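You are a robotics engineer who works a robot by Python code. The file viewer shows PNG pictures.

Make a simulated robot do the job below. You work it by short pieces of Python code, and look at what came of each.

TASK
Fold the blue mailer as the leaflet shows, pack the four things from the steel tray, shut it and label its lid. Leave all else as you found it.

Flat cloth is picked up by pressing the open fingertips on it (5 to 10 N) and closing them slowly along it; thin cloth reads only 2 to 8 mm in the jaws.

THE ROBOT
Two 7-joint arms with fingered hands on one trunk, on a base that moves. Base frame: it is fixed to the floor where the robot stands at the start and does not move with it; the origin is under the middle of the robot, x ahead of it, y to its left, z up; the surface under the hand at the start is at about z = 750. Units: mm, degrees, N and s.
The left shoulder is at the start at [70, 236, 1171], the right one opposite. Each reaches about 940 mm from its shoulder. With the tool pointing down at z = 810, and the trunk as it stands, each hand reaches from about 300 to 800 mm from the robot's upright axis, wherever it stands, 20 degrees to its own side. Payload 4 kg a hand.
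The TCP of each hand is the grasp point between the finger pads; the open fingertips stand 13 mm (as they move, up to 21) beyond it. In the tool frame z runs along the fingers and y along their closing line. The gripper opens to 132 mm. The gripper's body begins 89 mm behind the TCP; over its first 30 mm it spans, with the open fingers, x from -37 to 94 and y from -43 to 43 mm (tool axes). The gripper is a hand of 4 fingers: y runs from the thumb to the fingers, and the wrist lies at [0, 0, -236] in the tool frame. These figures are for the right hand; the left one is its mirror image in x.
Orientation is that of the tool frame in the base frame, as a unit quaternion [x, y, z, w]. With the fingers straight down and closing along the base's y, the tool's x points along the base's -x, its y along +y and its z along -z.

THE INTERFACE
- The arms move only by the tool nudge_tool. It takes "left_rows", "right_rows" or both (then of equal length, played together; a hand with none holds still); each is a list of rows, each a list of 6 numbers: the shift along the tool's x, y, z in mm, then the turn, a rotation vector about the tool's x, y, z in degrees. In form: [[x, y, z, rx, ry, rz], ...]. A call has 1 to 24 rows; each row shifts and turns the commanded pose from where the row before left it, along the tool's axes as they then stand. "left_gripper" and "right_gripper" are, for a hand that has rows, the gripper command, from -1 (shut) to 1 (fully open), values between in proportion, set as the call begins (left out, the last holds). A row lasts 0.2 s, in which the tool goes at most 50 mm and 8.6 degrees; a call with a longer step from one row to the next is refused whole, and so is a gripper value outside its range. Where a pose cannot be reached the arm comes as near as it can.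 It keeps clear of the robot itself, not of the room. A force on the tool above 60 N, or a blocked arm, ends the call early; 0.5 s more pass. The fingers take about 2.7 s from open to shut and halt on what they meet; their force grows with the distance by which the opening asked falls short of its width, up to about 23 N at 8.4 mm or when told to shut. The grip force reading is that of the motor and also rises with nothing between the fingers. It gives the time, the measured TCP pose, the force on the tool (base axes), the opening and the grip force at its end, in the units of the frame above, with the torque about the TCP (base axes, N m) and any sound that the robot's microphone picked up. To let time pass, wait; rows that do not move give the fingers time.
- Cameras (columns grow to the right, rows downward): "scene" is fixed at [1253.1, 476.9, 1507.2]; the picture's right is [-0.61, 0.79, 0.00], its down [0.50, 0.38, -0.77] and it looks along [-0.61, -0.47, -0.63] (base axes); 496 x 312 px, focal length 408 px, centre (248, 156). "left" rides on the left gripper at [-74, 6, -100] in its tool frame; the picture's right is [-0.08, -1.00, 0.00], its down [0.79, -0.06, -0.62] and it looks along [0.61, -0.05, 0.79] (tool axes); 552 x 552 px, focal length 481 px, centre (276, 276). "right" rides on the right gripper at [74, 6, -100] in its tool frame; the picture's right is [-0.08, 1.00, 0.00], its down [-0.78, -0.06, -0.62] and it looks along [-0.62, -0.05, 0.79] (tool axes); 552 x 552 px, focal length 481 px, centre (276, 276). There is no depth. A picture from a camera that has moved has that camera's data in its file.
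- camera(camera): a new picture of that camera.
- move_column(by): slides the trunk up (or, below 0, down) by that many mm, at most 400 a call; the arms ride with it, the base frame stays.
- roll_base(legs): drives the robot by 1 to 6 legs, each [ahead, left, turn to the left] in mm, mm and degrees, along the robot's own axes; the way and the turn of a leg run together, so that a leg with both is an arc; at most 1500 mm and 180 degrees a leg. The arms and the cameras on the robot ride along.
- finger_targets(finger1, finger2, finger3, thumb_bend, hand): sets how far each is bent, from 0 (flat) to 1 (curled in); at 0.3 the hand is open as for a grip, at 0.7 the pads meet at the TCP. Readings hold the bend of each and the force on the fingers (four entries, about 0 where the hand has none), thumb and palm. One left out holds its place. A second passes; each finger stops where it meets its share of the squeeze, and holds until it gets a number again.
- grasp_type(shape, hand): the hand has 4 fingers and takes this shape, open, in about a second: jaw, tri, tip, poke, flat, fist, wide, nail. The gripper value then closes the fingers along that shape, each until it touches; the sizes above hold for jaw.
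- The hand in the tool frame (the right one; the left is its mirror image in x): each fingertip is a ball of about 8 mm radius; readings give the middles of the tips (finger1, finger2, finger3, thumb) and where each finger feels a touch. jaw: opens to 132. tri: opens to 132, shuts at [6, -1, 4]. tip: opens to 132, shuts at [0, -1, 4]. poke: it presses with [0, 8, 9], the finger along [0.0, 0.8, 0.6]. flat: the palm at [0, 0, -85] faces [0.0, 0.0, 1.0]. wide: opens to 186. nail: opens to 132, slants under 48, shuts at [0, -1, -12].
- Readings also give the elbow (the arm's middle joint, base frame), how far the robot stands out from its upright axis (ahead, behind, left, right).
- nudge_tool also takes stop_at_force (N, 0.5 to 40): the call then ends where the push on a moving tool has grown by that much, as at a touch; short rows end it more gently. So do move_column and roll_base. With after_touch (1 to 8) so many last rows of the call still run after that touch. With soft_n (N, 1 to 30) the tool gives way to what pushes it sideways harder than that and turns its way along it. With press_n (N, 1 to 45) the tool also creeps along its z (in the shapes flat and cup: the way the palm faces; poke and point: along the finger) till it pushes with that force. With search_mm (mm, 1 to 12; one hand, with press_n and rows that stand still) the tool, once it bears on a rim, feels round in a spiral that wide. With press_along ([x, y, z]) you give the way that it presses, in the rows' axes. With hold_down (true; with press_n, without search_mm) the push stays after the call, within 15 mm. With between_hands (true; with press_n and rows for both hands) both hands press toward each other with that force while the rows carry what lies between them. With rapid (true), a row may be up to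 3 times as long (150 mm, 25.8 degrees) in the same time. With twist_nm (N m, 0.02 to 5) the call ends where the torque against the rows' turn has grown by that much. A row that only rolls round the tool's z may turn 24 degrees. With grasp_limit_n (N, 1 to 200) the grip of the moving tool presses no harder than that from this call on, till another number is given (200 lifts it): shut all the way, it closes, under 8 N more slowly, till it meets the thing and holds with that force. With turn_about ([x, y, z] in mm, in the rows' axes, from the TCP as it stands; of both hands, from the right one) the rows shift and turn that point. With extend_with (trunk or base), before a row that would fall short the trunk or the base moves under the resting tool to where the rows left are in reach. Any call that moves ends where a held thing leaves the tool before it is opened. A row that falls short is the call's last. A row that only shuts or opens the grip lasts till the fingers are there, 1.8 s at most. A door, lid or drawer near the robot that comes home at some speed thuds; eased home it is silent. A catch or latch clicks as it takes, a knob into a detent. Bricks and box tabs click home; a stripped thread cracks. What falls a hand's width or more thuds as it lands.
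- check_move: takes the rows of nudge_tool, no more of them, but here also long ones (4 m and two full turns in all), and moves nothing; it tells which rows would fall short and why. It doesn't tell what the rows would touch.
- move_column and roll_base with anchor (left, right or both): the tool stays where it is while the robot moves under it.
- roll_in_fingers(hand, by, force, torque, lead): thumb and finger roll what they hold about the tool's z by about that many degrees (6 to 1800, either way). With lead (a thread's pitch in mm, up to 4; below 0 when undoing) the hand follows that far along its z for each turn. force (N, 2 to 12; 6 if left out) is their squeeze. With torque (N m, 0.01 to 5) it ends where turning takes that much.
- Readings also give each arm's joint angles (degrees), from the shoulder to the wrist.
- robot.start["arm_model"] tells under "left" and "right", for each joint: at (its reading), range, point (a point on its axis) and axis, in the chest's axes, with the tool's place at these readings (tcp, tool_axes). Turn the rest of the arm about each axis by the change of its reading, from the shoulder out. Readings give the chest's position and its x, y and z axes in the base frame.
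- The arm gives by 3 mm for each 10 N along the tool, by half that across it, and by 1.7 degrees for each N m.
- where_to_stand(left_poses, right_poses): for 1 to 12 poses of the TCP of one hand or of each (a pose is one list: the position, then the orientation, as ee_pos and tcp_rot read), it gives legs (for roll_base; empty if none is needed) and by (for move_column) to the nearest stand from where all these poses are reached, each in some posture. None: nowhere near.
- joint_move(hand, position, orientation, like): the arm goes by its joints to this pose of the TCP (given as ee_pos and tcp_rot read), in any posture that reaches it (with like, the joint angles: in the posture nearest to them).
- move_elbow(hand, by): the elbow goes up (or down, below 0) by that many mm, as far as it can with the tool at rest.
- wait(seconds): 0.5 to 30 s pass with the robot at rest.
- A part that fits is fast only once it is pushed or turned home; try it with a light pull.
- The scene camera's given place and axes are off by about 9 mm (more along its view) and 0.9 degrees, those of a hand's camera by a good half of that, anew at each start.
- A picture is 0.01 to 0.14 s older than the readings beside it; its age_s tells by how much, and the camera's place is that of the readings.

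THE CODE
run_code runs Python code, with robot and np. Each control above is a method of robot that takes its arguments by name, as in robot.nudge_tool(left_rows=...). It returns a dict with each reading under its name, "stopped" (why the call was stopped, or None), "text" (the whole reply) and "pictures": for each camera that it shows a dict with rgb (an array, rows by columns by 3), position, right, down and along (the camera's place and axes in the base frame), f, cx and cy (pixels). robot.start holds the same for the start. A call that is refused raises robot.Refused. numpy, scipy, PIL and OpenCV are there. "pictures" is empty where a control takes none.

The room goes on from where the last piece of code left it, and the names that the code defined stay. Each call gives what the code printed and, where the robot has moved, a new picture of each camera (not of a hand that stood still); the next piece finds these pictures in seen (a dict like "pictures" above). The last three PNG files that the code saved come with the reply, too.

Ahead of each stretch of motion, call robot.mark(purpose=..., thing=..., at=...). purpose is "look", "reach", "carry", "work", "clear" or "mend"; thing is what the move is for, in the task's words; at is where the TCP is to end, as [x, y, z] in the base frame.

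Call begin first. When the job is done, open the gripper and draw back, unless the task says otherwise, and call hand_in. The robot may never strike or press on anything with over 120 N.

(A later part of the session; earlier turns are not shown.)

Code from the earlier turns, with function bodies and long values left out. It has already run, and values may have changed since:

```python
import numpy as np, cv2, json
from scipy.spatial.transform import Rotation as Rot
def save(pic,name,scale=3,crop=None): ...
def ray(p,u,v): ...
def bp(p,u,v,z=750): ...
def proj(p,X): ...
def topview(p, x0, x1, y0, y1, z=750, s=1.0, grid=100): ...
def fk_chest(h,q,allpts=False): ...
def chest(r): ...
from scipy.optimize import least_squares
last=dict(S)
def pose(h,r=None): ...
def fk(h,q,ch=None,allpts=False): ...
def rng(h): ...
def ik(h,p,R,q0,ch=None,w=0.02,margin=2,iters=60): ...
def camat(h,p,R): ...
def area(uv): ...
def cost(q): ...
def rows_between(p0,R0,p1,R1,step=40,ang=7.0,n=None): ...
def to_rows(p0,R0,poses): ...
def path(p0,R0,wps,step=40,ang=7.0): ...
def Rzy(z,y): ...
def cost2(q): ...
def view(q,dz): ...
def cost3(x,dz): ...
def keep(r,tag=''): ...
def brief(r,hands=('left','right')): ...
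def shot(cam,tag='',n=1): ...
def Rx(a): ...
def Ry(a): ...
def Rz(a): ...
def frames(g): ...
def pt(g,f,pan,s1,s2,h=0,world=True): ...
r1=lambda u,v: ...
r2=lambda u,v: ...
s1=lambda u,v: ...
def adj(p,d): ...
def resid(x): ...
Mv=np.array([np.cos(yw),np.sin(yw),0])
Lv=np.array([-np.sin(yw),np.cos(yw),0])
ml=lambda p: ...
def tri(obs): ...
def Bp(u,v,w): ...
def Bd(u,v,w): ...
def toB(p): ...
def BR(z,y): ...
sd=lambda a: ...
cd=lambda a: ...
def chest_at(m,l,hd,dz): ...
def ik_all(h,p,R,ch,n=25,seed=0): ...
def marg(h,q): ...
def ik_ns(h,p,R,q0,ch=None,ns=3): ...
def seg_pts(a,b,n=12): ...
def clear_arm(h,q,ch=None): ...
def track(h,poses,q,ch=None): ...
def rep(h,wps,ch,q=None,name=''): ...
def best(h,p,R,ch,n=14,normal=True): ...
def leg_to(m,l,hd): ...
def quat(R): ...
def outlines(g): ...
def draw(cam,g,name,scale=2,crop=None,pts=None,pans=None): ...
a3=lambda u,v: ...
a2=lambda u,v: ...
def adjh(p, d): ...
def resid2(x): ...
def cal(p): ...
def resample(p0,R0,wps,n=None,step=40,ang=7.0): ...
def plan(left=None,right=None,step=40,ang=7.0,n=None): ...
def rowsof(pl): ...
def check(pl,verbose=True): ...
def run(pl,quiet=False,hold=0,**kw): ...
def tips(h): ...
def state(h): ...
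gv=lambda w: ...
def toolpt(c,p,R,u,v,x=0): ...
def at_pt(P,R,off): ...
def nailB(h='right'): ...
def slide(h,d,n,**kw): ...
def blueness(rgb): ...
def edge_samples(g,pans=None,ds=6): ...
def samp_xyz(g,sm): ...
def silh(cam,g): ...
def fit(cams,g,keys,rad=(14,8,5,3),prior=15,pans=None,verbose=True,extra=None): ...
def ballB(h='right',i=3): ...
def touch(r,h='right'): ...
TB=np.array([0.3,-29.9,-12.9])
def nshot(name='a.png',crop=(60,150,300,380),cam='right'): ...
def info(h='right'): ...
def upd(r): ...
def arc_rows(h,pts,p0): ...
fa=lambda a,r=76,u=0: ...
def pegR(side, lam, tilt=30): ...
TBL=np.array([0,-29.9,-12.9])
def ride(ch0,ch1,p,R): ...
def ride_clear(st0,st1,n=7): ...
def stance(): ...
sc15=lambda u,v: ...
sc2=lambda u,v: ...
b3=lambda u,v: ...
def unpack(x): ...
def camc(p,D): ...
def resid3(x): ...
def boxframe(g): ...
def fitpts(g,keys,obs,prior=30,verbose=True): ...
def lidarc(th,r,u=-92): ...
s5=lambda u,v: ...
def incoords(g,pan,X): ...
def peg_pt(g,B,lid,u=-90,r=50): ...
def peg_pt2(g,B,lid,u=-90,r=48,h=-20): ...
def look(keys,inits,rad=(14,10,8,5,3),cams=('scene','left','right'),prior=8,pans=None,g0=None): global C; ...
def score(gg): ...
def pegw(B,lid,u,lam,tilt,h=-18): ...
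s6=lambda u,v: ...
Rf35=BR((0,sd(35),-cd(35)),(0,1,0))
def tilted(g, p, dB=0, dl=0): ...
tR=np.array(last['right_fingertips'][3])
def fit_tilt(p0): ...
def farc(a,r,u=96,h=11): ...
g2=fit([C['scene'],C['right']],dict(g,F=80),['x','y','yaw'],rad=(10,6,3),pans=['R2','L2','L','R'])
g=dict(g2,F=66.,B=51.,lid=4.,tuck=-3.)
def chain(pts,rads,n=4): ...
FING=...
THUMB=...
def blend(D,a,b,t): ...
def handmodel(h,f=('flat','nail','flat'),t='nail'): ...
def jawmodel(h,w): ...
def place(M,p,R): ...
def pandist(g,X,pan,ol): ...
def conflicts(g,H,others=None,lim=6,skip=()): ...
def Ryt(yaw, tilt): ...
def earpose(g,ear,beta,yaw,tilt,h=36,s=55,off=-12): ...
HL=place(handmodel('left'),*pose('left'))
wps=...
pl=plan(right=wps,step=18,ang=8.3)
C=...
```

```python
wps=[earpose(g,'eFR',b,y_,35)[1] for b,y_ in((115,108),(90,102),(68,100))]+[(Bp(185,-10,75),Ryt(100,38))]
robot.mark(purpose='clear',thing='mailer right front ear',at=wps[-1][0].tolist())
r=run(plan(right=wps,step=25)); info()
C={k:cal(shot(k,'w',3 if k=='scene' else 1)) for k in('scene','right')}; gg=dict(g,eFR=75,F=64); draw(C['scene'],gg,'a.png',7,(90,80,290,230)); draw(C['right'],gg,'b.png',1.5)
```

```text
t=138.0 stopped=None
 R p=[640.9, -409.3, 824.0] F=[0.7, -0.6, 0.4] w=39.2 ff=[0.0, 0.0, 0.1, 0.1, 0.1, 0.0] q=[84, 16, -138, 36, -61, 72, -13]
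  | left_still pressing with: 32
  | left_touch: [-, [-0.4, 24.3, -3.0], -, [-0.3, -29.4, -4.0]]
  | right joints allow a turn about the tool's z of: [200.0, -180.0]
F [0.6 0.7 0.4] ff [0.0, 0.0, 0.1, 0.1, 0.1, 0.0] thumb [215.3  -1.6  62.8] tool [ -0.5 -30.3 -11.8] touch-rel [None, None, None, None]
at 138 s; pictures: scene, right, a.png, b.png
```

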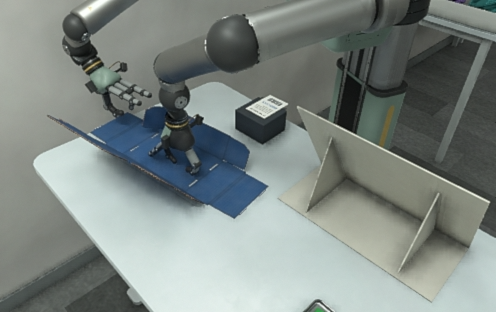

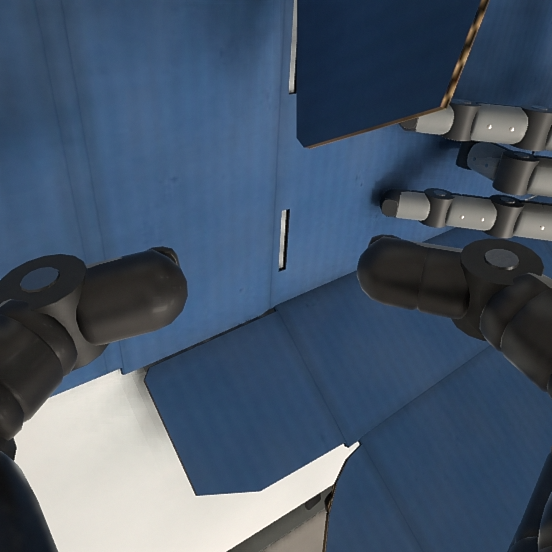

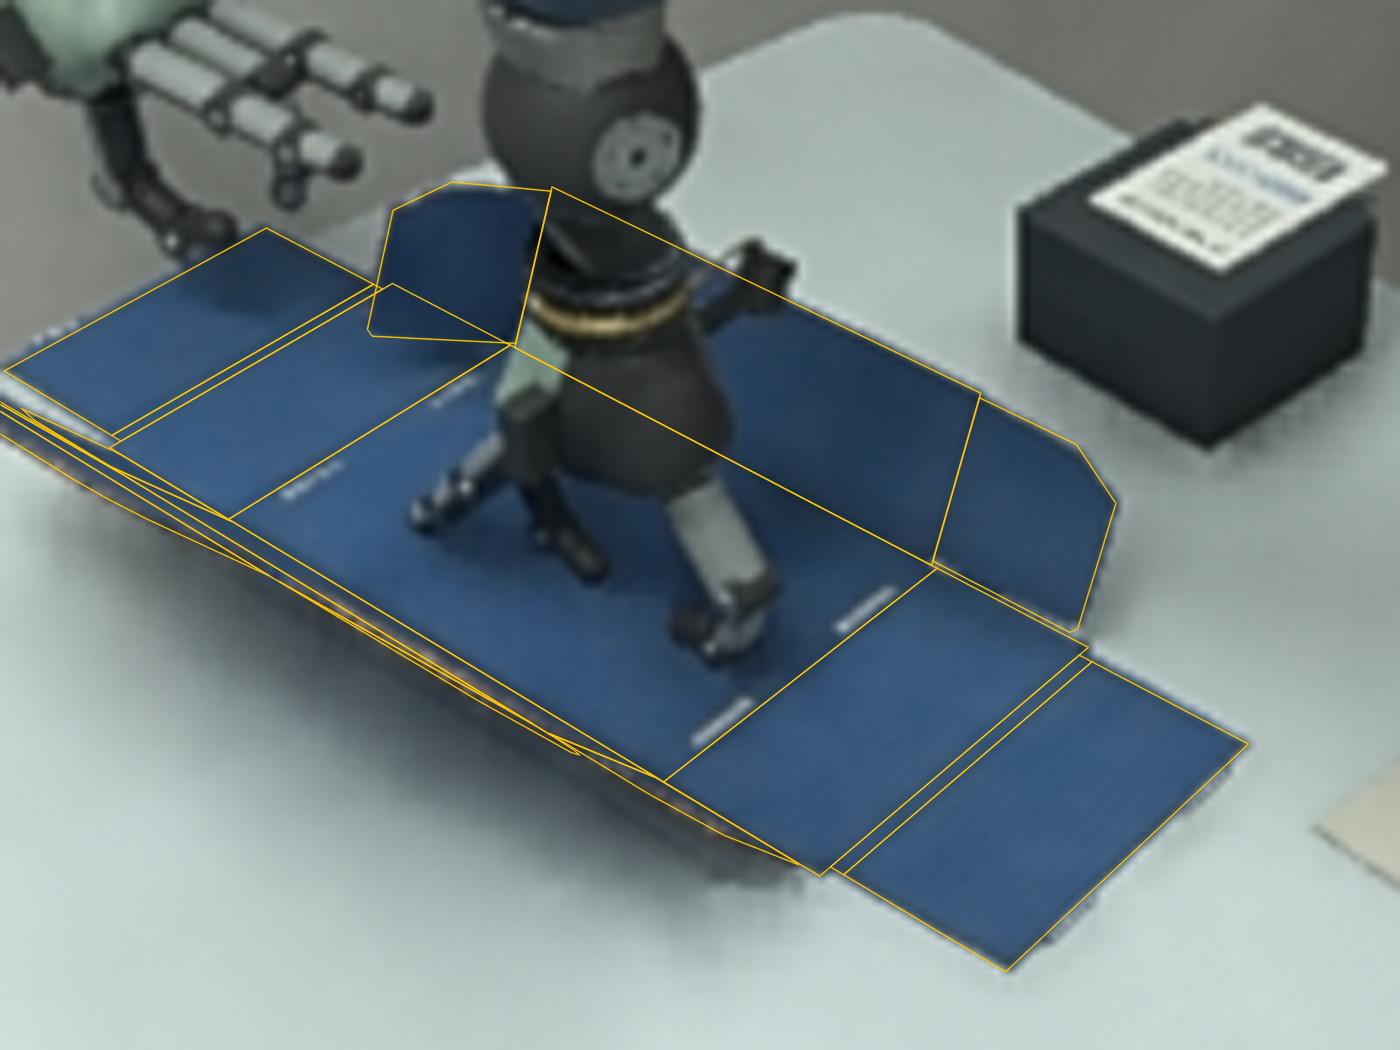

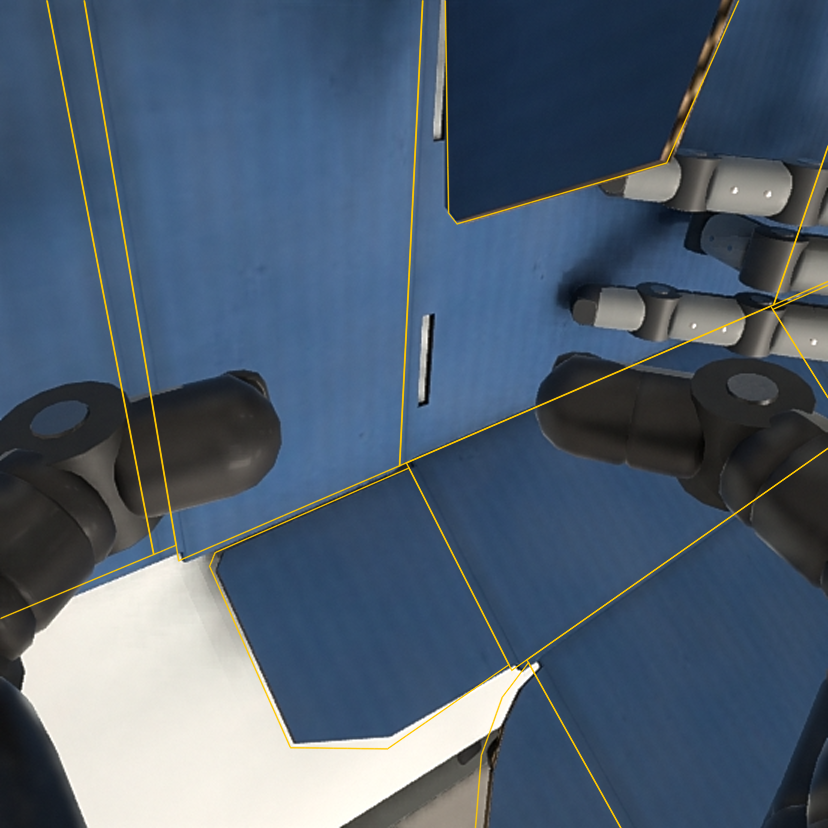

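```python
import inspect
g['eFR']=75; g['F']=64
S=shot('scene','now',3); Lc=shot('left','now',2); Rc=shot('right','now',2)
draw(cal(S),g,'s.png',4,(60,20,330,220))
draw(cal(Rc),g,'r.png',2)
save(S,'s0.png',3)
state('left'); state('right')
print(stance())
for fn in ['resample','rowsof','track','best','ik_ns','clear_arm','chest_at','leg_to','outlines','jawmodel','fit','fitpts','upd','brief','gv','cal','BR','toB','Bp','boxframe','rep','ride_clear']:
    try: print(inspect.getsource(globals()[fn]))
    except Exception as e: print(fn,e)
print(FING,THUMB,TB,TBL)
```

```text
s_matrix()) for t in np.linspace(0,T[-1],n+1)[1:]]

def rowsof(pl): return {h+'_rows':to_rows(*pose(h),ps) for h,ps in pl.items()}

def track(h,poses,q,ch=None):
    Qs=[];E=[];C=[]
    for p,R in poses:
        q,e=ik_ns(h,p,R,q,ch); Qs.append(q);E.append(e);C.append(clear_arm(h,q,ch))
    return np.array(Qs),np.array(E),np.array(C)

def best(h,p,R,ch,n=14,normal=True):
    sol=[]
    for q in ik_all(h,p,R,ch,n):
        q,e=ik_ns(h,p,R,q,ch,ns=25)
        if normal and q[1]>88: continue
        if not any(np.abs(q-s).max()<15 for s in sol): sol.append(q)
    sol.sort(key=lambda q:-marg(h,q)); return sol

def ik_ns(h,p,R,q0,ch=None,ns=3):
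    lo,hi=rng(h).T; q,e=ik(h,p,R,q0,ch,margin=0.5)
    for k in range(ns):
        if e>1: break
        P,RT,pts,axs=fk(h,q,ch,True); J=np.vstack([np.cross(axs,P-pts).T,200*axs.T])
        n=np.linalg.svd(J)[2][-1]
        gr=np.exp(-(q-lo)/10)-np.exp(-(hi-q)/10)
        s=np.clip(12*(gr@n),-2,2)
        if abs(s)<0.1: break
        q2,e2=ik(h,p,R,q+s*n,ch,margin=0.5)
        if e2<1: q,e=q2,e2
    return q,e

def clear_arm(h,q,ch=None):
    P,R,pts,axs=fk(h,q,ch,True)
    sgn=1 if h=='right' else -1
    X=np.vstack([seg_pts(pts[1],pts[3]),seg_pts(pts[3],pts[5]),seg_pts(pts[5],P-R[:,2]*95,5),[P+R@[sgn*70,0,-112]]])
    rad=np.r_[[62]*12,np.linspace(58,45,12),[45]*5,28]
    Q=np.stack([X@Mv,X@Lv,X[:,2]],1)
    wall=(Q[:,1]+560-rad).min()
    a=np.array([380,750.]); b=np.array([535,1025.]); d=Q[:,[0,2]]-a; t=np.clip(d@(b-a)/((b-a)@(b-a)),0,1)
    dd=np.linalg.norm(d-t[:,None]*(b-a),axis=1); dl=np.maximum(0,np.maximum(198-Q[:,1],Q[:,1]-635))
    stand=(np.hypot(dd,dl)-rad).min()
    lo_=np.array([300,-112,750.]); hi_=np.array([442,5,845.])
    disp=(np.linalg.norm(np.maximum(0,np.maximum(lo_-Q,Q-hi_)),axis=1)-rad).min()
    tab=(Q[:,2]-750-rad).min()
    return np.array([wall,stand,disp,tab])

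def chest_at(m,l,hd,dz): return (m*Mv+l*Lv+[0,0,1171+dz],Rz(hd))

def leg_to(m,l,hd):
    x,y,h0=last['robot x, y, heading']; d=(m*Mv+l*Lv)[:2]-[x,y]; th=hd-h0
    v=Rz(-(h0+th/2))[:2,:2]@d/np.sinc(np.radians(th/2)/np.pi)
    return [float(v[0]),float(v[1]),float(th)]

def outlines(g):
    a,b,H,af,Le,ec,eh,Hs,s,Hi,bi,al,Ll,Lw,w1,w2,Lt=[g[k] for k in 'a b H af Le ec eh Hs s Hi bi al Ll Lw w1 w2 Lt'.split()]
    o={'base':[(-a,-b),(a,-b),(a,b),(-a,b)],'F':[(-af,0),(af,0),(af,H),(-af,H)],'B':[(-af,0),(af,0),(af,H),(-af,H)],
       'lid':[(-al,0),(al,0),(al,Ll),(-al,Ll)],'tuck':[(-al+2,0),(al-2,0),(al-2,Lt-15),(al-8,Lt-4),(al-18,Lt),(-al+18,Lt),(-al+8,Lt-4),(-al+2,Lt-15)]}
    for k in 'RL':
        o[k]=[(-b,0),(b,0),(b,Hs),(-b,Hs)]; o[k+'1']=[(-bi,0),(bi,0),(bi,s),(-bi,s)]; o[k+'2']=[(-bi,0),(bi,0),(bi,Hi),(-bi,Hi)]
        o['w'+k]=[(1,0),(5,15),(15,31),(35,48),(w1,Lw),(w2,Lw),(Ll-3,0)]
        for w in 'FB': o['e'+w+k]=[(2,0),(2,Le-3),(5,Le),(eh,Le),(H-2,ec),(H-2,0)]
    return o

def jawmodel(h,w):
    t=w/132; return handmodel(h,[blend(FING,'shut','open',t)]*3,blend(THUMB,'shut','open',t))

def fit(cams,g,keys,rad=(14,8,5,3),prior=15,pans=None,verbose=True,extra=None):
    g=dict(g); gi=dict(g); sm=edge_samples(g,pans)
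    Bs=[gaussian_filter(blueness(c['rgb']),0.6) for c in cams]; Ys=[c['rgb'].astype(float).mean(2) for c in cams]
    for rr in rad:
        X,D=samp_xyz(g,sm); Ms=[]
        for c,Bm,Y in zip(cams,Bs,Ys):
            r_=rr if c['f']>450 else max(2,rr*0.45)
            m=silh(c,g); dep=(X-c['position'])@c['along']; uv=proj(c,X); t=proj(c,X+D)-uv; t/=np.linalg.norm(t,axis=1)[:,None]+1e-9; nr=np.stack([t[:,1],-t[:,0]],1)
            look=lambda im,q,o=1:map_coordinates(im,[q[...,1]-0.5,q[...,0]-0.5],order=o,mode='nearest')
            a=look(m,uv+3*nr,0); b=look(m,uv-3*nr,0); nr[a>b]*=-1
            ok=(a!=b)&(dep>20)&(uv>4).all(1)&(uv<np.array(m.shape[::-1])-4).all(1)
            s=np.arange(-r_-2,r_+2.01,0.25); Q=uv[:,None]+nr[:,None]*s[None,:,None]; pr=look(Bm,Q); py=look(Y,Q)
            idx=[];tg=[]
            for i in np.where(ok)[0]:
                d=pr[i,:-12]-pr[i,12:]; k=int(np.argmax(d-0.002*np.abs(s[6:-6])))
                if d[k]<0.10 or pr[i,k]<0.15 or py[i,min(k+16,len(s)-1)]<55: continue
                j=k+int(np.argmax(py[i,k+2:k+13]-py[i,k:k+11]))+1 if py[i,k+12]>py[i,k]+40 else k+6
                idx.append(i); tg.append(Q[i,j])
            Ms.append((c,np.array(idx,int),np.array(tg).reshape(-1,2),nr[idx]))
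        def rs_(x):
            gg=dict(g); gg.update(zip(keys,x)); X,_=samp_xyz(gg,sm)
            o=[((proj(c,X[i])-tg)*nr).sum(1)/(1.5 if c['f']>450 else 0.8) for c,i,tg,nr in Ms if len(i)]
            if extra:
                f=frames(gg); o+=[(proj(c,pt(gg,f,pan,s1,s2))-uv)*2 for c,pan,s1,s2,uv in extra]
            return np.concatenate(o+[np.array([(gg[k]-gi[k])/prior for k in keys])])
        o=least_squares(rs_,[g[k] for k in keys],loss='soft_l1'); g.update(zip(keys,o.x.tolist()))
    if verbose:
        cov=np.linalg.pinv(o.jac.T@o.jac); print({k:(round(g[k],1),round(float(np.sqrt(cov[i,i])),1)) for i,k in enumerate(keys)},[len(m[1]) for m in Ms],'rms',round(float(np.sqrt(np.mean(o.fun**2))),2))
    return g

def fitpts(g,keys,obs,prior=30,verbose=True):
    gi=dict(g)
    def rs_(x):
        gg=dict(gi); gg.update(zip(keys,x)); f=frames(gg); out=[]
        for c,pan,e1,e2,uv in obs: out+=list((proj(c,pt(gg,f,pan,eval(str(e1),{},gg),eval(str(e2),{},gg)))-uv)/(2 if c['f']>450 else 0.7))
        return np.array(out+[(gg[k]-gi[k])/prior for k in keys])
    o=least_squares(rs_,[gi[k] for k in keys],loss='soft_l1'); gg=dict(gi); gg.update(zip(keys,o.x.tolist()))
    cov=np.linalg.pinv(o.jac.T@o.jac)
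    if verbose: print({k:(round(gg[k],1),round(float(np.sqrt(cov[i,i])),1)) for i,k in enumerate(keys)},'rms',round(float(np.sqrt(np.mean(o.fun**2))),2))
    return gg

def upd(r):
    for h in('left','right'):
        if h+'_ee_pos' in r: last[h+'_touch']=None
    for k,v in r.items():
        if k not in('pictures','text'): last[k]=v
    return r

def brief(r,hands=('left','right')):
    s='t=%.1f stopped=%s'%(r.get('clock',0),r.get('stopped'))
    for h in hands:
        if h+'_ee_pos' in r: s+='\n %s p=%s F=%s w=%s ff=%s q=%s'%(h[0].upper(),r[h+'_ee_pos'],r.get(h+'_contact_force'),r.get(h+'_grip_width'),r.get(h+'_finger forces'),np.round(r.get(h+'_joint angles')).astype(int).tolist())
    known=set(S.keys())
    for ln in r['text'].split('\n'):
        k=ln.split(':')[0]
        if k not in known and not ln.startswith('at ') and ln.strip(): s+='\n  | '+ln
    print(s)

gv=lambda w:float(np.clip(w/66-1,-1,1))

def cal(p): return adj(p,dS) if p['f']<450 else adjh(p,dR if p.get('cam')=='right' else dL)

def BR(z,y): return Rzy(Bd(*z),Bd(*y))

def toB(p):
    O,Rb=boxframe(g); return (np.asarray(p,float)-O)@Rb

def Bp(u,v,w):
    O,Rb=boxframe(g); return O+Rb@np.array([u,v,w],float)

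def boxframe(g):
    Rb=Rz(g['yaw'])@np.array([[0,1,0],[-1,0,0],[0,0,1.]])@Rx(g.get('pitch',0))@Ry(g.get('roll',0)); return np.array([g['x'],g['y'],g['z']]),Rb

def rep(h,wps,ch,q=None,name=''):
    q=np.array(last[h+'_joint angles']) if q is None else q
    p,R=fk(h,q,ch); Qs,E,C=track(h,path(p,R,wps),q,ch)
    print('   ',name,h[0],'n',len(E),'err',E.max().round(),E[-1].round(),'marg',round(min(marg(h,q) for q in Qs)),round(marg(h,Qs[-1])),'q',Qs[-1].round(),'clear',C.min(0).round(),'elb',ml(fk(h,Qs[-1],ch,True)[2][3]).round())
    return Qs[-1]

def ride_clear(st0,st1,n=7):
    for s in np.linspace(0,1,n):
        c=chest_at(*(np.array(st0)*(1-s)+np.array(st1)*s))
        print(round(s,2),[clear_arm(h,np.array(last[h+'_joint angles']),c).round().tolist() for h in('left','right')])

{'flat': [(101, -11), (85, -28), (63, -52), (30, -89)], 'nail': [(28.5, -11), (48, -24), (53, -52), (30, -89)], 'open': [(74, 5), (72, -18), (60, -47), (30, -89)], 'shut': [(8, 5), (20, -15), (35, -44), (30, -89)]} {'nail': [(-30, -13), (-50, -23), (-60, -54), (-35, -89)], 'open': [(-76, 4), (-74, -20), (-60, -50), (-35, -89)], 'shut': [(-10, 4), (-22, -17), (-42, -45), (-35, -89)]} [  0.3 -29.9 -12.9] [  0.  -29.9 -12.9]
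at 138 s; pictures: s.png, r.png, s0.png
```

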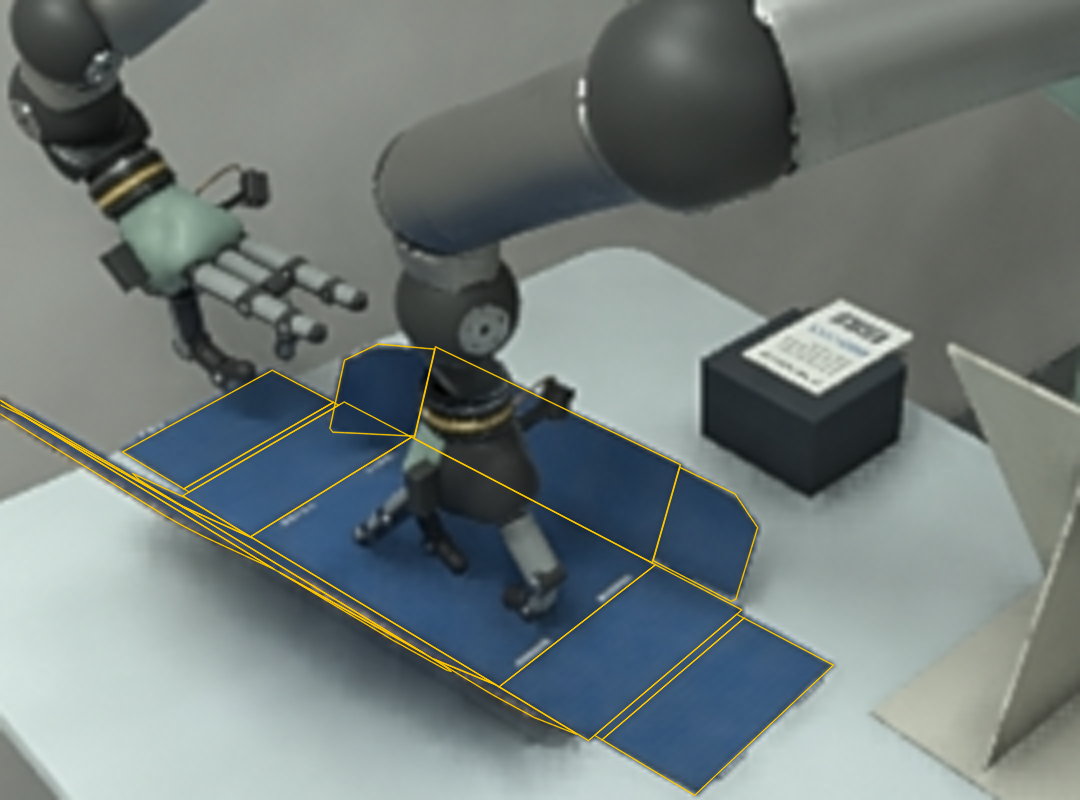

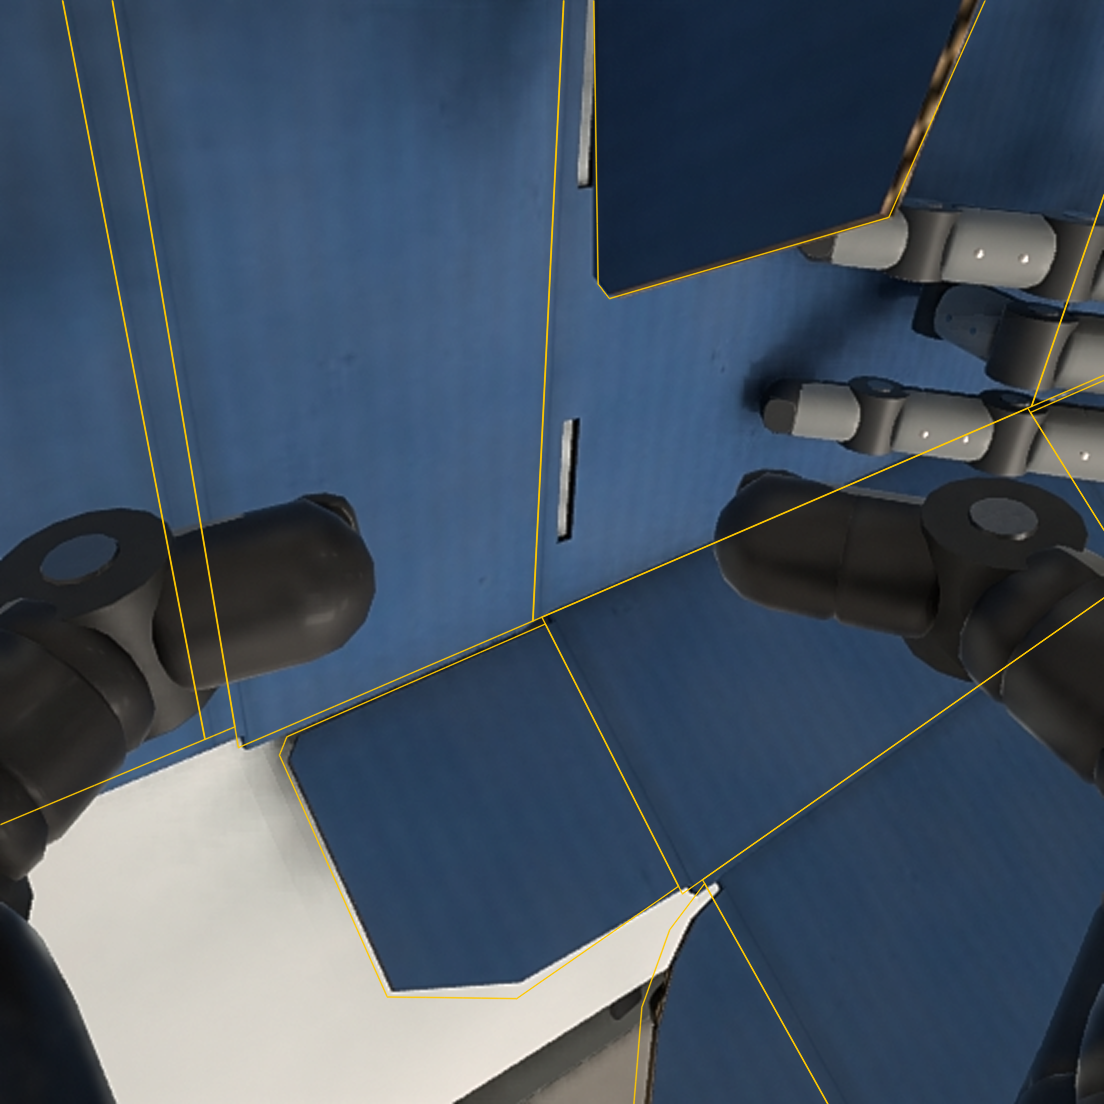

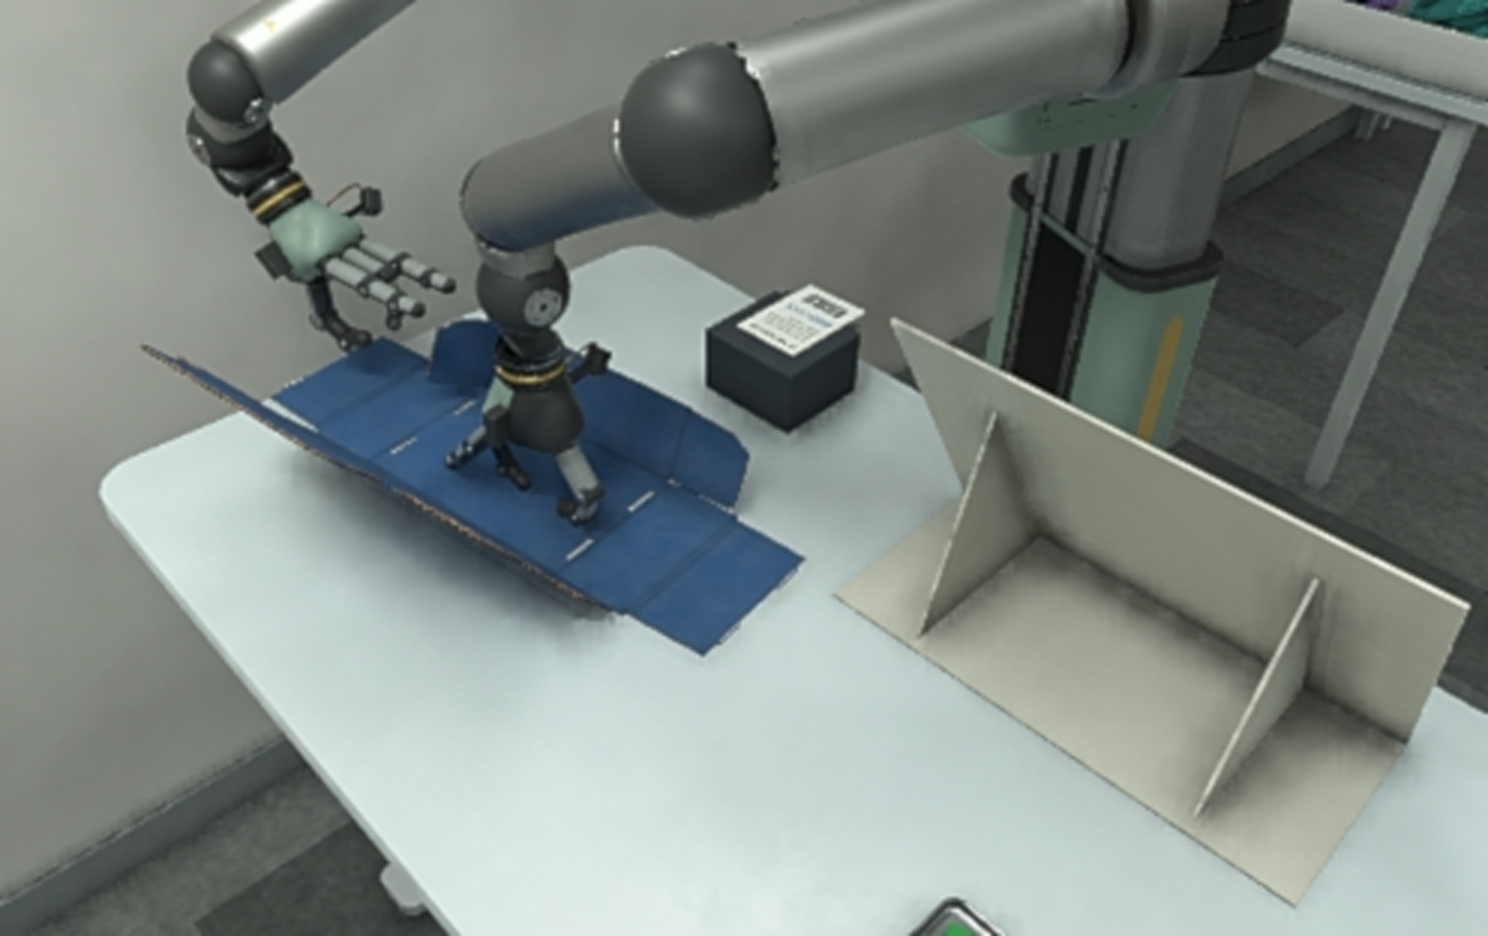

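```python
import time
print(rng('right')); print(rng('left'))
state('left'); state('right'); print(stance())
Hn=handmodel('right'); HLn=handmodel('left'); oth=place(HLn,*pose('left'))
q=np.array(last['right_joint angles'])
for yaw in (60,80,100,120,140):
  for tilt in (15,25,35):
    gg,(p,R)=earpose(g,'eBR',0,yaw,tilt,h=45,s=55)
    qq,e=ik_ns('right',p,R,q,ns=10)
    print(yaw,tilt,'err',round(e,1),qq.round(),clear_arm('right',qq).round(),conflicts(gg,place(Hn,p,R),oth,lim=3))
print(toB(pt(g,frames(g),'eBR',45,55,-12)))
```

```text
[[ -66.  170.]
 [ -23.  147.]
 [-147.  147.]
 [   2.  144.]
 [ -84.   84.]
 [-115.  115.]
 [-172.  172.]]
[[ -66.  170.]
 [ -23.  147.]
 [-147.  147.]
 [   2.  144.]
 [ -84.   84.]
 [-115.  115.]
 [-172.  172.]]
left tcpB [-52.5  14.3  -3. ] tipsB [[48.7, -12.0, 8.4], [-24.6, 13.4, 8.8], [49.0, 33.7, 9.5], [-81.6, 15.1, 9.4]] bend [0.01, 0.62, 0.02, 0.45] clear [454. 146. 145.  51.]
right tcpB [184.7  -7.3  72.3] tipsB [[117.3, -42.1, 144.2], [170.2, -9.8, 98.5], [109.8, 3.0, 141.9], [215.3, -1.6, 62.8]] bend [0.02, 0.62, 0.02, 0.44] clear [ 77. 442. 325. 105.]
(np.float64(234.34665205054642), np.float64(109.88110243667984), -29.8, 89.59999999999991)
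60 15 err 0.2 [  78.    5. -114.   26.  -59.   29.   32.] [212. 400. 305.  71.] {'f1/lid': -11, 'f2/lid': -8, 'f2/wR': -8, 'f3/wR': -11, 'th/eBR': -12}
60 25 err 0.0 [  75.    9. -106.   26.  -58.   33.   25.] [176. 413. 304.  71.] {'f1/lid': -10, 'f2/lid': -3, 'f2/wR': -10, 'f3/wR': -10, 'th/eBR': -10}
60 35 err 0.1 [  73.   11. -105.   22.  -55.   43.   22.] [142. 417. 298.  69.] {'f1/lid': -4, 'f2/lid': 2, 'f2/wR': -9, 'f3/lid': 2, 'f3/wR': -10, 'th/eBR': -7}
80 15 err 0.0 [  80.    1. -134.   25.  -50.   47.   24.] [210. 390. 304.  71.] {'f1/B': 0, 'f1/lid': 2, 'f2/B': -9, 'f2/lid': -9, 'f2/wR': -3, 'f2/eBR': 0, 'f3/lid': -10, 'f3/wR': -9, 'th/eBR': -6}
80 25 err 0.1 [  78.    3. -139.   23.  -37.   60.   32.] [171. 398. 300.  71.] {'f2/B': -9, 'f2/lid': -7, 'f2/wR': -9, 'f2/eBR': -8, 'f3/lid': -11, 'f3/wR': -6, 'th/eBR': -4}
80 35 err 0.2 [  73.    5. -145.   15.   -9.   74.   52.] [135. 399. 275.  69.] {'f2/B': -2, 'f2/lid': 2, 'f2/wR': -5, 'f2/eBR': -7, 'f3/lid': -9, 'f3/wR': -2, 'th/eBR': -2}
100 15 err 0.8 [  79.   -3. -146.   21.  -45.   58.   11.] [211. 374. 293.  71.] {'f2/B': -5, 'f2/eBR': -5, 'f3/B': -1, 'f3/lid': 0, 'th/eBR': -2}
100 25 err 20.8 [  76.   -2. -146.   14.  -40.   72.   13.] [181. 373. 277.  78.] {'f2/B': 1, 'f2/eBR': 1, 'th/eBR': 1}
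100 35 err 38.0 [  72.    1. -146.    9.  -19.   85.   29.] [151. 379. 260.  84.] {'th/eBR': 1}
120 15 err 15.8 [  78.   -5. -146.   18.  -53.   60.  -14.] [221. 363. 286.  75.] {'th/eBR': 1}
120 25 err 48.2 [  84.    2. -146.   34.  -34.   65.    4.] [201. 405. 325.  87.] {'th/eBR': 1}
120 35 err 62.6 [  80.    2. -146.   25.  -33.   76.    3.] [175. 397. 305.  90.] {'th/eBR': 1}
140 15 err 25.0 [  78.   -7. -146.   16.  -61.   58.  -39.] [212. 353. 282.  78.] {'th/eBR': 1}
140 25 err 46.9 [  77.   -7. -146.   13.  -66.   64.  -45.] [207. 352. 276.  85.] {'th/eBR': 1, 'body/wR': 1}
140 35 err 109.3 [  86.    1. -146.   35.  -34.   74.  -11.] [212. 405. 331. 108.] {'th/eBR': 1, 'body/wR': -8}
[177.8 117.1  27.4]
at 138 s; pictures: none, as the robot has not moved
```

```python
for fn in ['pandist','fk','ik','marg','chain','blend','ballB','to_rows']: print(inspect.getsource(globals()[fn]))
t0=time.time(); 
for i in range(20): conflicts(g,place(Hn,*pose('right')))
print((time.time()-t0)/20); t0=time.time()
for i in range(100): fk('right',q,None,True)
print((time.time()-t0)/100)
print({k:len(v) for k,v in Hn.items()})
print(robot.start.keys())
print(last)
```

```text
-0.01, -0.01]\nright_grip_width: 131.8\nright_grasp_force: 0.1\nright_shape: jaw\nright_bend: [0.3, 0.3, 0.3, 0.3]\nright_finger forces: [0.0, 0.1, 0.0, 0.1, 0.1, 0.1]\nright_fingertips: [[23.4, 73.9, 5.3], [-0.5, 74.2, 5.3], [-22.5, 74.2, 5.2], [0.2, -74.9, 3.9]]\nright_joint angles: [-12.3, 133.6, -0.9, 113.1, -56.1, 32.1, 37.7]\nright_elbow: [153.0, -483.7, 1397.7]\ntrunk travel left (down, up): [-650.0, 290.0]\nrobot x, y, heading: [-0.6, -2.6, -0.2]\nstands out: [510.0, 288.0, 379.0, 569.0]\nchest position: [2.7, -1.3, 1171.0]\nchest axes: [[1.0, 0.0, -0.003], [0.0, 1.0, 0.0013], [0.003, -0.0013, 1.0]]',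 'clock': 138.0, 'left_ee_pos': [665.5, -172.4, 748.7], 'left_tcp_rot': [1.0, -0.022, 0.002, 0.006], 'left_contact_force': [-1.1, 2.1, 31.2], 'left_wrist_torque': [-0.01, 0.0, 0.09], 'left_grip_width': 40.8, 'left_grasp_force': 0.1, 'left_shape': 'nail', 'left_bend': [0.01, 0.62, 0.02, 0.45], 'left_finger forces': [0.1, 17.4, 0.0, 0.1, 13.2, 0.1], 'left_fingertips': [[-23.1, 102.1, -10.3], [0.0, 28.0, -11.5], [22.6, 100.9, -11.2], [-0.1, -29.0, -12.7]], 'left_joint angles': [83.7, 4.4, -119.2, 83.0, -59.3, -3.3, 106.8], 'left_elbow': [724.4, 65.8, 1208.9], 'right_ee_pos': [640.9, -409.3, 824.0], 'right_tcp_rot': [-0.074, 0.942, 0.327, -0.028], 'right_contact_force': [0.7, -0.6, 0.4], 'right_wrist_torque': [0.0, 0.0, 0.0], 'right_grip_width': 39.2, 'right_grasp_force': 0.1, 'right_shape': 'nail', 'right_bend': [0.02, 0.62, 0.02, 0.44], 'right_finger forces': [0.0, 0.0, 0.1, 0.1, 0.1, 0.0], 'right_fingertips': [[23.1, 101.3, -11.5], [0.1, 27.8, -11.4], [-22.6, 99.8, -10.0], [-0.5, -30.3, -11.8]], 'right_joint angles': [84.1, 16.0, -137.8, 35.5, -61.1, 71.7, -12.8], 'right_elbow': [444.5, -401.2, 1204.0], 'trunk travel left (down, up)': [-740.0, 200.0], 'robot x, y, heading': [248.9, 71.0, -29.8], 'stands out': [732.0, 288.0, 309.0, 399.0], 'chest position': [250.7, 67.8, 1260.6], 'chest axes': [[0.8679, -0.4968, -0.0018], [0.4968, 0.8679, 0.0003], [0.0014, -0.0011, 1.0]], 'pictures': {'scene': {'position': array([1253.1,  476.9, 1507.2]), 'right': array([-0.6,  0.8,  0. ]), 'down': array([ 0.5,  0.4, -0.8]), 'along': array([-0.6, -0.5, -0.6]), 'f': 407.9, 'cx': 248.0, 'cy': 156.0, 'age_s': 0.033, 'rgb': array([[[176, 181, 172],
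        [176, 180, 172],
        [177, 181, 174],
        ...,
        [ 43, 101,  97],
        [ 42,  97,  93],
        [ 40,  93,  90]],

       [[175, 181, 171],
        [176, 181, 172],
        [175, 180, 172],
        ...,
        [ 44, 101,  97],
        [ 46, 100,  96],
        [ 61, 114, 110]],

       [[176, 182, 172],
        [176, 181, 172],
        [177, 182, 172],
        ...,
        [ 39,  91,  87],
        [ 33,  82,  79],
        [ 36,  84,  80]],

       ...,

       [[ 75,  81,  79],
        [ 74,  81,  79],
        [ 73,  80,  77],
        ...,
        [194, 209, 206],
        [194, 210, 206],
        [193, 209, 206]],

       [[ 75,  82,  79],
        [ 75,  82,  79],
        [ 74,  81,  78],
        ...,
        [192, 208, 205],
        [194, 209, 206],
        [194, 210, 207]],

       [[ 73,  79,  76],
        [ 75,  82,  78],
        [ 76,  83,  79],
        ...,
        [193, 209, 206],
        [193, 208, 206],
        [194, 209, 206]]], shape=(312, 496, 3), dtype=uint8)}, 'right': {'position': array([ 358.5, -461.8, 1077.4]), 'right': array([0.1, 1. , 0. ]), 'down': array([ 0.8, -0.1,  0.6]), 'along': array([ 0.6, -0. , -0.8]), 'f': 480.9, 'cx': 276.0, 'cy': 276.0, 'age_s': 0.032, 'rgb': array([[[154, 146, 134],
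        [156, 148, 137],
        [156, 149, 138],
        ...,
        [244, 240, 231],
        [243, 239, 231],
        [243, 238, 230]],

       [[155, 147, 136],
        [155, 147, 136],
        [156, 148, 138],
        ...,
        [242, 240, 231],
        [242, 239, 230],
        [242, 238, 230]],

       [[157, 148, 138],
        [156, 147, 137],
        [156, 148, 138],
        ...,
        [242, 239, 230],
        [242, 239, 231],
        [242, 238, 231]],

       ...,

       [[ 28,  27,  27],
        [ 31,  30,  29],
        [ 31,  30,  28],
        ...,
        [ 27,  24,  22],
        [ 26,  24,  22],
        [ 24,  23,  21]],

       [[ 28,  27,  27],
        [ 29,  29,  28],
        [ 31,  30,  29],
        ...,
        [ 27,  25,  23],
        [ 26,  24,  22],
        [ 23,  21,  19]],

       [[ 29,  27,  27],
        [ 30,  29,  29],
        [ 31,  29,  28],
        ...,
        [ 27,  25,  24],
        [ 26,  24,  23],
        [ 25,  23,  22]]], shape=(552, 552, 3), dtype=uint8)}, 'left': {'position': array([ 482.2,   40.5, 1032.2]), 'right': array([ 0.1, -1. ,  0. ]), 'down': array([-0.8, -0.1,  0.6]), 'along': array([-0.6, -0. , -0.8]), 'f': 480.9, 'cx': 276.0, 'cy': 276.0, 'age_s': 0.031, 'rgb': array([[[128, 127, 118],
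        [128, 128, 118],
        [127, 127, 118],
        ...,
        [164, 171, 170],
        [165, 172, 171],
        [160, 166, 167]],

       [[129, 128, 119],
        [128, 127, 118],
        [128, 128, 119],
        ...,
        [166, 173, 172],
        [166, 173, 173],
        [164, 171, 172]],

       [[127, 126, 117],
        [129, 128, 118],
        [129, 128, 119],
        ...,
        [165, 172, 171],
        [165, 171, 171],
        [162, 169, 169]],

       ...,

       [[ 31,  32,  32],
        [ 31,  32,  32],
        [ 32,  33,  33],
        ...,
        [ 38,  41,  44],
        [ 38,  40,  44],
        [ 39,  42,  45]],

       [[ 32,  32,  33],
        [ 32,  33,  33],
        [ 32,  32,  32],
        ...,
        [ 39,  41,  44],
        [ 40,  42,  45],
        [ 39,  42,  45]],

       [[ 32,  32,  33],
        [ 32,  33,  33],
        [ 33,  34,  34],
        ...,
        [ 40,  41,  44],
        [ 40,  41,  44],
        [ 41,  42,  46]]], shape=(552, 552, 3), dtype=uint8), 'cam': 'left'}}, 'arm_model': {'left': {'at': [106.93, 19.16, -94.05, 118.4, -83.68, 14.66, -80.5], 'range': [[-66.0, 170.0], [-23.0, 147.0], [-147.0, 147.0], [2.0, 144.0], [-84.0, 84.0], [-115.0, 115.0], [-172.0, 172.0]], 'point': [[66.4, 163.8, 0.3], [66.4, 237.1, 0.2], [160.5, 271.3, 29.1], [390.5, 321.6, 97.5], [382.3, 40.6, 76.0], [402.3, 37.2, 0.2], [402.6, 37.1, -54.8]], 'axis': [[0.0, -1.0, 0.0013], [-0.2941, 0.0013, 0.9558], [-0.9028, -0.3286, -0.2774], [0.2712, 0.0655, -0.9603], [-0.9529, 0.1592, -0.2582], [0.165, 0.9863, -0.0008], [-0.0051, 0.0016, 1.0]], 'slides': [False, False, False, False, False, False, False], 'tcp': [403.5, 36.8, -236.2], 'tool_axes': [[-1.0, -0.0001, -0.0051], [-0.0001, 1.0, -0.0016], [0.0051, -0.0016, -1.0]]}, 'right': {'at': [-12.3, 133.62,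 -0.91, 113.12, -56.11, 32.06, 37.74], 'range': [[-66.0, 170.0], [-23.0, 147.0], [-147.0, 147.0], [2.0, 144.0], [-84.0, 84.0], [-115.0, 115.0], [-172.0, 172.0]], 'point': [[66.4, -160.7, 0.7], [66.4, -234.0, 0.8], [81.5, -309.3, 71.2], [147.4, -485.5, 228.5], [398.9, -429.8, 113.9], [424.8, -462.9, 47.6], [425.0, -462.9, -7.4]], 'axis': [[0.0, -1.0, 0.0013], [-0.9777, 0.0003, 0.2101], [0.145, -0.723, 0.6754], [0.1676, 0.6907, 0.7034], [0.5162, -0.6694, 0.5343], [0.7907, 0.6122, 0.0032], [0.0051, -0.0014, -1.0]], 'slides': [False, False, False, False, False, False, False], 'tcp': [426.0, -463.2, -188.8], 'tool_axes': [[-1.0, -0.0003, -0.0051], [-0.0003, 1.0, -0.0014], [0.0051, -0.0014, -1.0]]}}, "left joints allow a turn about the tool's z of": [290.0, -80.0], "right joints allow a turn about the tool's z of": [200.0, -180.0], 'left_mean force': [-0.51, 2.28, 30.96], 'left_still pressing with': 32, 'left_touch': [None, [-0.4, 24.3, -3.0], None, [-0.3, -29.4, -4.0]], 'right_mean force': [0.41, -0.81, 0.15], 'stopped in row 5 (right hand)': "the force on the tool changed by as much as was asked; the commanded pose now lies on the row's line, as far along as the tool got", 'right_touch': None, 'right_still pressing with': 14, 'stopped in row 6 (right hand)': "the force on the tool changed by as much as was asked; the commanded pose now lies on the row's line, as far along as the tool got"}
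at 138 s; pictures: none, as the robot has not moved
```

```python
t0=time.time(); 
for i in range(20): conflicts(g,place(Hn,*pose('right')))
print((time.time()-t0)/20); t0=time.time()
for i in range(100): fk('right',q,None,True)
print((time.time()-t0)/100)
print({k:len(v) for k,v in Hn.items()})
```

```text
0.05347886085510254
0.000267786979675293
{'f1': 13, 'f2': 13, 'f3': 13, 'th': 13, 'body': 5, 'cam': 2}
at 138 s; pictures: none, as the robot has not moved
```

```python
class Scn:
    def __init__(s,g,pans=None):
        f=frames(g); O,Rb=boxframe(g); ol=outlines(g); s.names=[k for k in ol if pans is None or k in pans]
        s.O=np.array([O+Rb@f[k][0] for k in s.names]); s.A=np.array([[Rb@f[k][i] for i in(1,2,3)] for k in s.names])
        P=[]
        for k in s.names:
            p=np.array(ol[k],float); x,y=p.T
            if (x*np.roll(y,-1)-np.roll(x,-1)*y).sum()<0: p=p[::-1]
            while len(p)<8: p=np.vstack([p,(p[-1]+p[0])/2])
            P.append(p)
        s.P=np.array(P); s.E=np.roll(s.P,-1,1)-s.P; s.L2=(s.E**2).sum(-1)
    def d(s,X):
        c=np.einsum('pij,npj->npi',s.A,X[:,None,:3]-s.O[None])
        r=c[:,:,None,:2]-s.P[None]; t=np.clip((r*s.E).sum(-1)/s.L2,0,1)
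        de=np.sqrt(((r-t[...,None]*s.E)**2).sum(-1).min(-1))
        ins=((s.E[...,0]*r[...,1]-s.E[...,1]*r[...,0])>=0).all(-1); de[ins]=0
        return np.hypot(de,c[...,2]+1)-1-X[:,3:4]
def flat(M): return np.vstack(list(M.values())),np.array([k for k,v in M.items() for _ in v])
def put(X,p,R): return np.c_[X[:,:3]@R.T+p,X[:,3]]
def dsp(X):
    Q=np.stack([X[:,:3]@Mv,X[:,:3]@Lv,X[:,2]],1); return np.linalg.norm(np.maximum(0,np.maximum([300,-112,750.]-Q,Q-[442,5,850.])),axis=1)-X[:,3]
def armsph(h,q,ch=None):
    P,R,pts,axs=fk(h,q,ch,True); X=np.vstack([seg_pts(pts[1],pts[3],7),seg_pts(pts[3],pts[5],8)]); return np.c_[X,np.r_[[62]*7,np.linspace(58,45,8)]]
def optq(h,q0,task,M,sc,oth=None,free=(),lim=7,ch=None,wq=0.05,Rprev=None,wR=0.15,arm=(25,40,15,10),tab=1.5):
    X0,nm=flat(M); lo,hi=rng(h).T; W=np.ones((len(X0),len(sc.names)))
    for part,idx,pan in free:
        ii=np.where(nm==part)[0][idx]
        for k,n_ in enumerate(sc.names):
            if pan=='*' or n_ in pan: W[ii,k]=0
    def rs(q):
        p,R=fk(h,q,ch); X=put(X0,p,R); o=[task(p,R),(np.maximum(0,lim-sc.d(X))*W).max(1)*0.7,np.maximum(0,tab-(X[:,2]-X[:,3]-750))*(X[:,:3]@Lv>-405),np.maximum(0,12-dsp(X))]
        o.append(np.maximum(0,[8,8,8,18,8,8,8]-np.minimum(q-lo,hi-q))*0.6); o.append((q-q0)*wq); o.append(np.maximum(0,np.array(arm)-clear_arm(h,q,ch))*0.3)
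        if Rprev is not None: o.append(np.degrees(Rot.from_matrix(Rprev.T@R).as_rotvec())*wR)
        if oth is not None:
            Y=np.vstack([X,armsph(h,q,ch)]); o.append(np.maximum(0,15-(np.linalg.norm(Y[:,None,:3]-oth[None,:,:3],axis=2)-Y[:,None,3]-oth[None,:,3]).min(1))*0.5)
        return np.concatenate(o)
    o=least_squares(rs,q0,max_nfev=60,x_scale=10); return o.x,o.cost
def ytl(R):
    z=boxframe(g)[1].T@R[:,2]; y=boxframe(g)[1].T@R[:,1]; return 'z',z.round(2),'y',y.round(2)
def report(M,p,R,sc,lim=6,oth=None):
    X0,nm=flat(M); X=put(X0,p,R); D=sc.d(X); out={}
    for part in M:
        for k,n_ in enumerate(sc.names):
            d=D[nm==part,k].min()
            if d<lim: out[part+'/'+n_]=int(round(d))
        d=(X[nm==part,2]-X[nm==part,3]-750).min()
        if d<2: out[part+'/table']=int(round(d))
        d=dsp(X[nm==part]).min()
        if d<12: out[part+'/disp']=int(round(d))
    if oth is not None:
        d=(np.linalg.norm(X[:,None,:3]-oth[None,:,:3],axis=2)-X[:,None,3]-oth[None,:,3]).min()
        if d<20: out['other']=int(round(d))
    return out
def othersph(h,M): return np.vstack([put(flat(M)[0],*pose(h)),armsph(h,np.array(last[h+'_joint angles']))])
OL=othersph('left',HLn); q=np.array(last['right_joint angles']); Rp=pose('right')[1]; sol=[]
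for be,hh,ss in [(-15,42,58),(0,42,58),(25,42,56),(50,42,55),(75,40,55),(100,38,55),(125,34,55),(145,32,55),(158,32,55)]:
    gg=dict(g,eBR=be); P=pt(gg,frames(gg),'eBR',hh,ss,-12); sc=Scn(dict(gg,eBR=max(be,0)))
    q,c=optq('right',q,lambda p,R:(p+R@TB-P)*2,Hn,sc,OL,free=[('th',slice(0,3),['eBR'])],Rprev=Rp)
    p,R=fk('right',q); Rp=R; sol.append((p,R)); print(be,round(c,1),toB(P).round(),np.linalg.norm(p+R@TB-P).round(1),q.round(),*ytl(R),report(Hn,p,R,sc,oth=OL),clear_arm('right',q).round())
```

```text
-15 14.4 [176. 127.  16.] 0.4 [  73.    8. -137.   20.  -21.   69.   -2.] z [-0.6  0.1 -0.8] y [-0.7 -0.5  0.4] {'f2/eBR': 4} [127. 407. 281.  51.]
0 0.3 [181. 115.  25.] 0.1 [  74.    9. -138.   20.  -20.   73.   -3.] z [-0.6  0.1 -0.8] y [-0.7 -0.6  0.5] {'th/eBR': 1} [113. 412. 286.  60.]
25 0.3 [179.  96.  41.] 0.0 [  78.   12. -138.   27.  -23.   74.   -6.] z [-0.7  0.1 -0.8] y [-0.6 -0.6  0.5] {'th/eBR': 1} [105. 426. 311.  75.]
50 0.3 [167.  79.  54.] 0.0 [  81.   15. -138.   35.  -26.   74.   -7.] z [-0.7  0.  -0.7] y [-0.6 -0.6  0.6] {'th/eBR': 1} [107. 437. 332.  88.]
75 0.2 [149.  66.  63.] 0.0 [  84.   17. -137.   43.  -28.   73.   -7.] z [-0.7 -0.  -0.7] y [-0.6 -0.6  0.6] {'th/eBR': 1} [120. 443. 323.  95.]
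100 0.1 [125.  60.  65.] 0.0 [  85.   17. -136.   48.  -29.   70.   -7.] z [-0.7 -0.1 -0.7] y [-0.6 -0.6  0.6] {'th/eBR': 0} [139. 445. 307.  97.]
125 0.5 [101.  60.  59.] 0.1 [  85.   19. -132.   54.  -31.   63.   -4.] z [-0.7 -0.  -0.7] y [-0.6 -0.5  0.6] {'th/eBR': 1} [162. 447. 286.  93.]
145 12.0 [85. 67. 51.] 1.0 [  81.   20. -124.   52.  -34.   62.    6.] z [-0.8  0.  -0.7] y [-0.6 -0.3  0.7] {'th/eBR': 1, 'other': 13} [158. 446. 267.  83.]
158 14.1 [76. 75. 45.] 0.5 [  77.   18. -114.   47.  -44.   56.   29.] z [-0.7  0.1 -0.7] y [-0.6  0.2  0.7] {'th/eBR': 1, 'other': 14} [171. 440. 258.  79.]
at 138 s; pictures: none, as the robot has not moved
```

```python
def sweep(h,pl,M,gs,oth=None,lim=5):
    for i,(p,R) in enumerate(pl[h]):
        gg=gs(i) if callable(gs) else gs
        r=report(M,p,R,Scn(gg),lim,oth)
        if r: print('  ',i,toB(p).round(),r)
R0_=sol[1][1]
f_=frames(g)
wA=[at_pt(pt(g,f_,'eBR',44,100,-4),R0_,TB),at_pt(pt(g,f_,'eBR',44,88,-17),R0_,TB)+(20,),at_pt(pt(g,f_,'eBR',44,58,-16),R0_,TB)+(20,)]
pl=plan(right=wA,step=30); sweep('right',pl,Hn,g,OL); check(pl)
wB=[s+(14,) for s in sol[2:7]]
pl2=plan(right=wA+wB,step=30); check(pl2)
```

```text
6 [152. 104.  28.] {'th/eBR': 5}
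n 7 | right hand would fall short: row 5 (row 5: the arm is stretched; short by 16.0 mm and 3.0 degrees; another posture of the arm reaches the last pose; with extend_with the robot looks for a place from which the rows are in reach)
   right err 10.0 q [  73.   10. -143.   20.   -4.   74.   11.] clear wall/stand/disp/table [ 73. 413. 270.  59.]
n 17 | right hand would fall short: row 5 (row 5: the arm is stretched; short by 15.0 mm and 3.0 degrees; another posture of the arm reaches the last pose; with extend_with the robot looks for a place from which the rows are in reach)
   right err 9.0 q [  84.   18. -129.   52.  -38.   63.   -9.] clear wall/stand/disp/table [ 72. 413. 271.  59.]
at 138 s; pictures: scene
```

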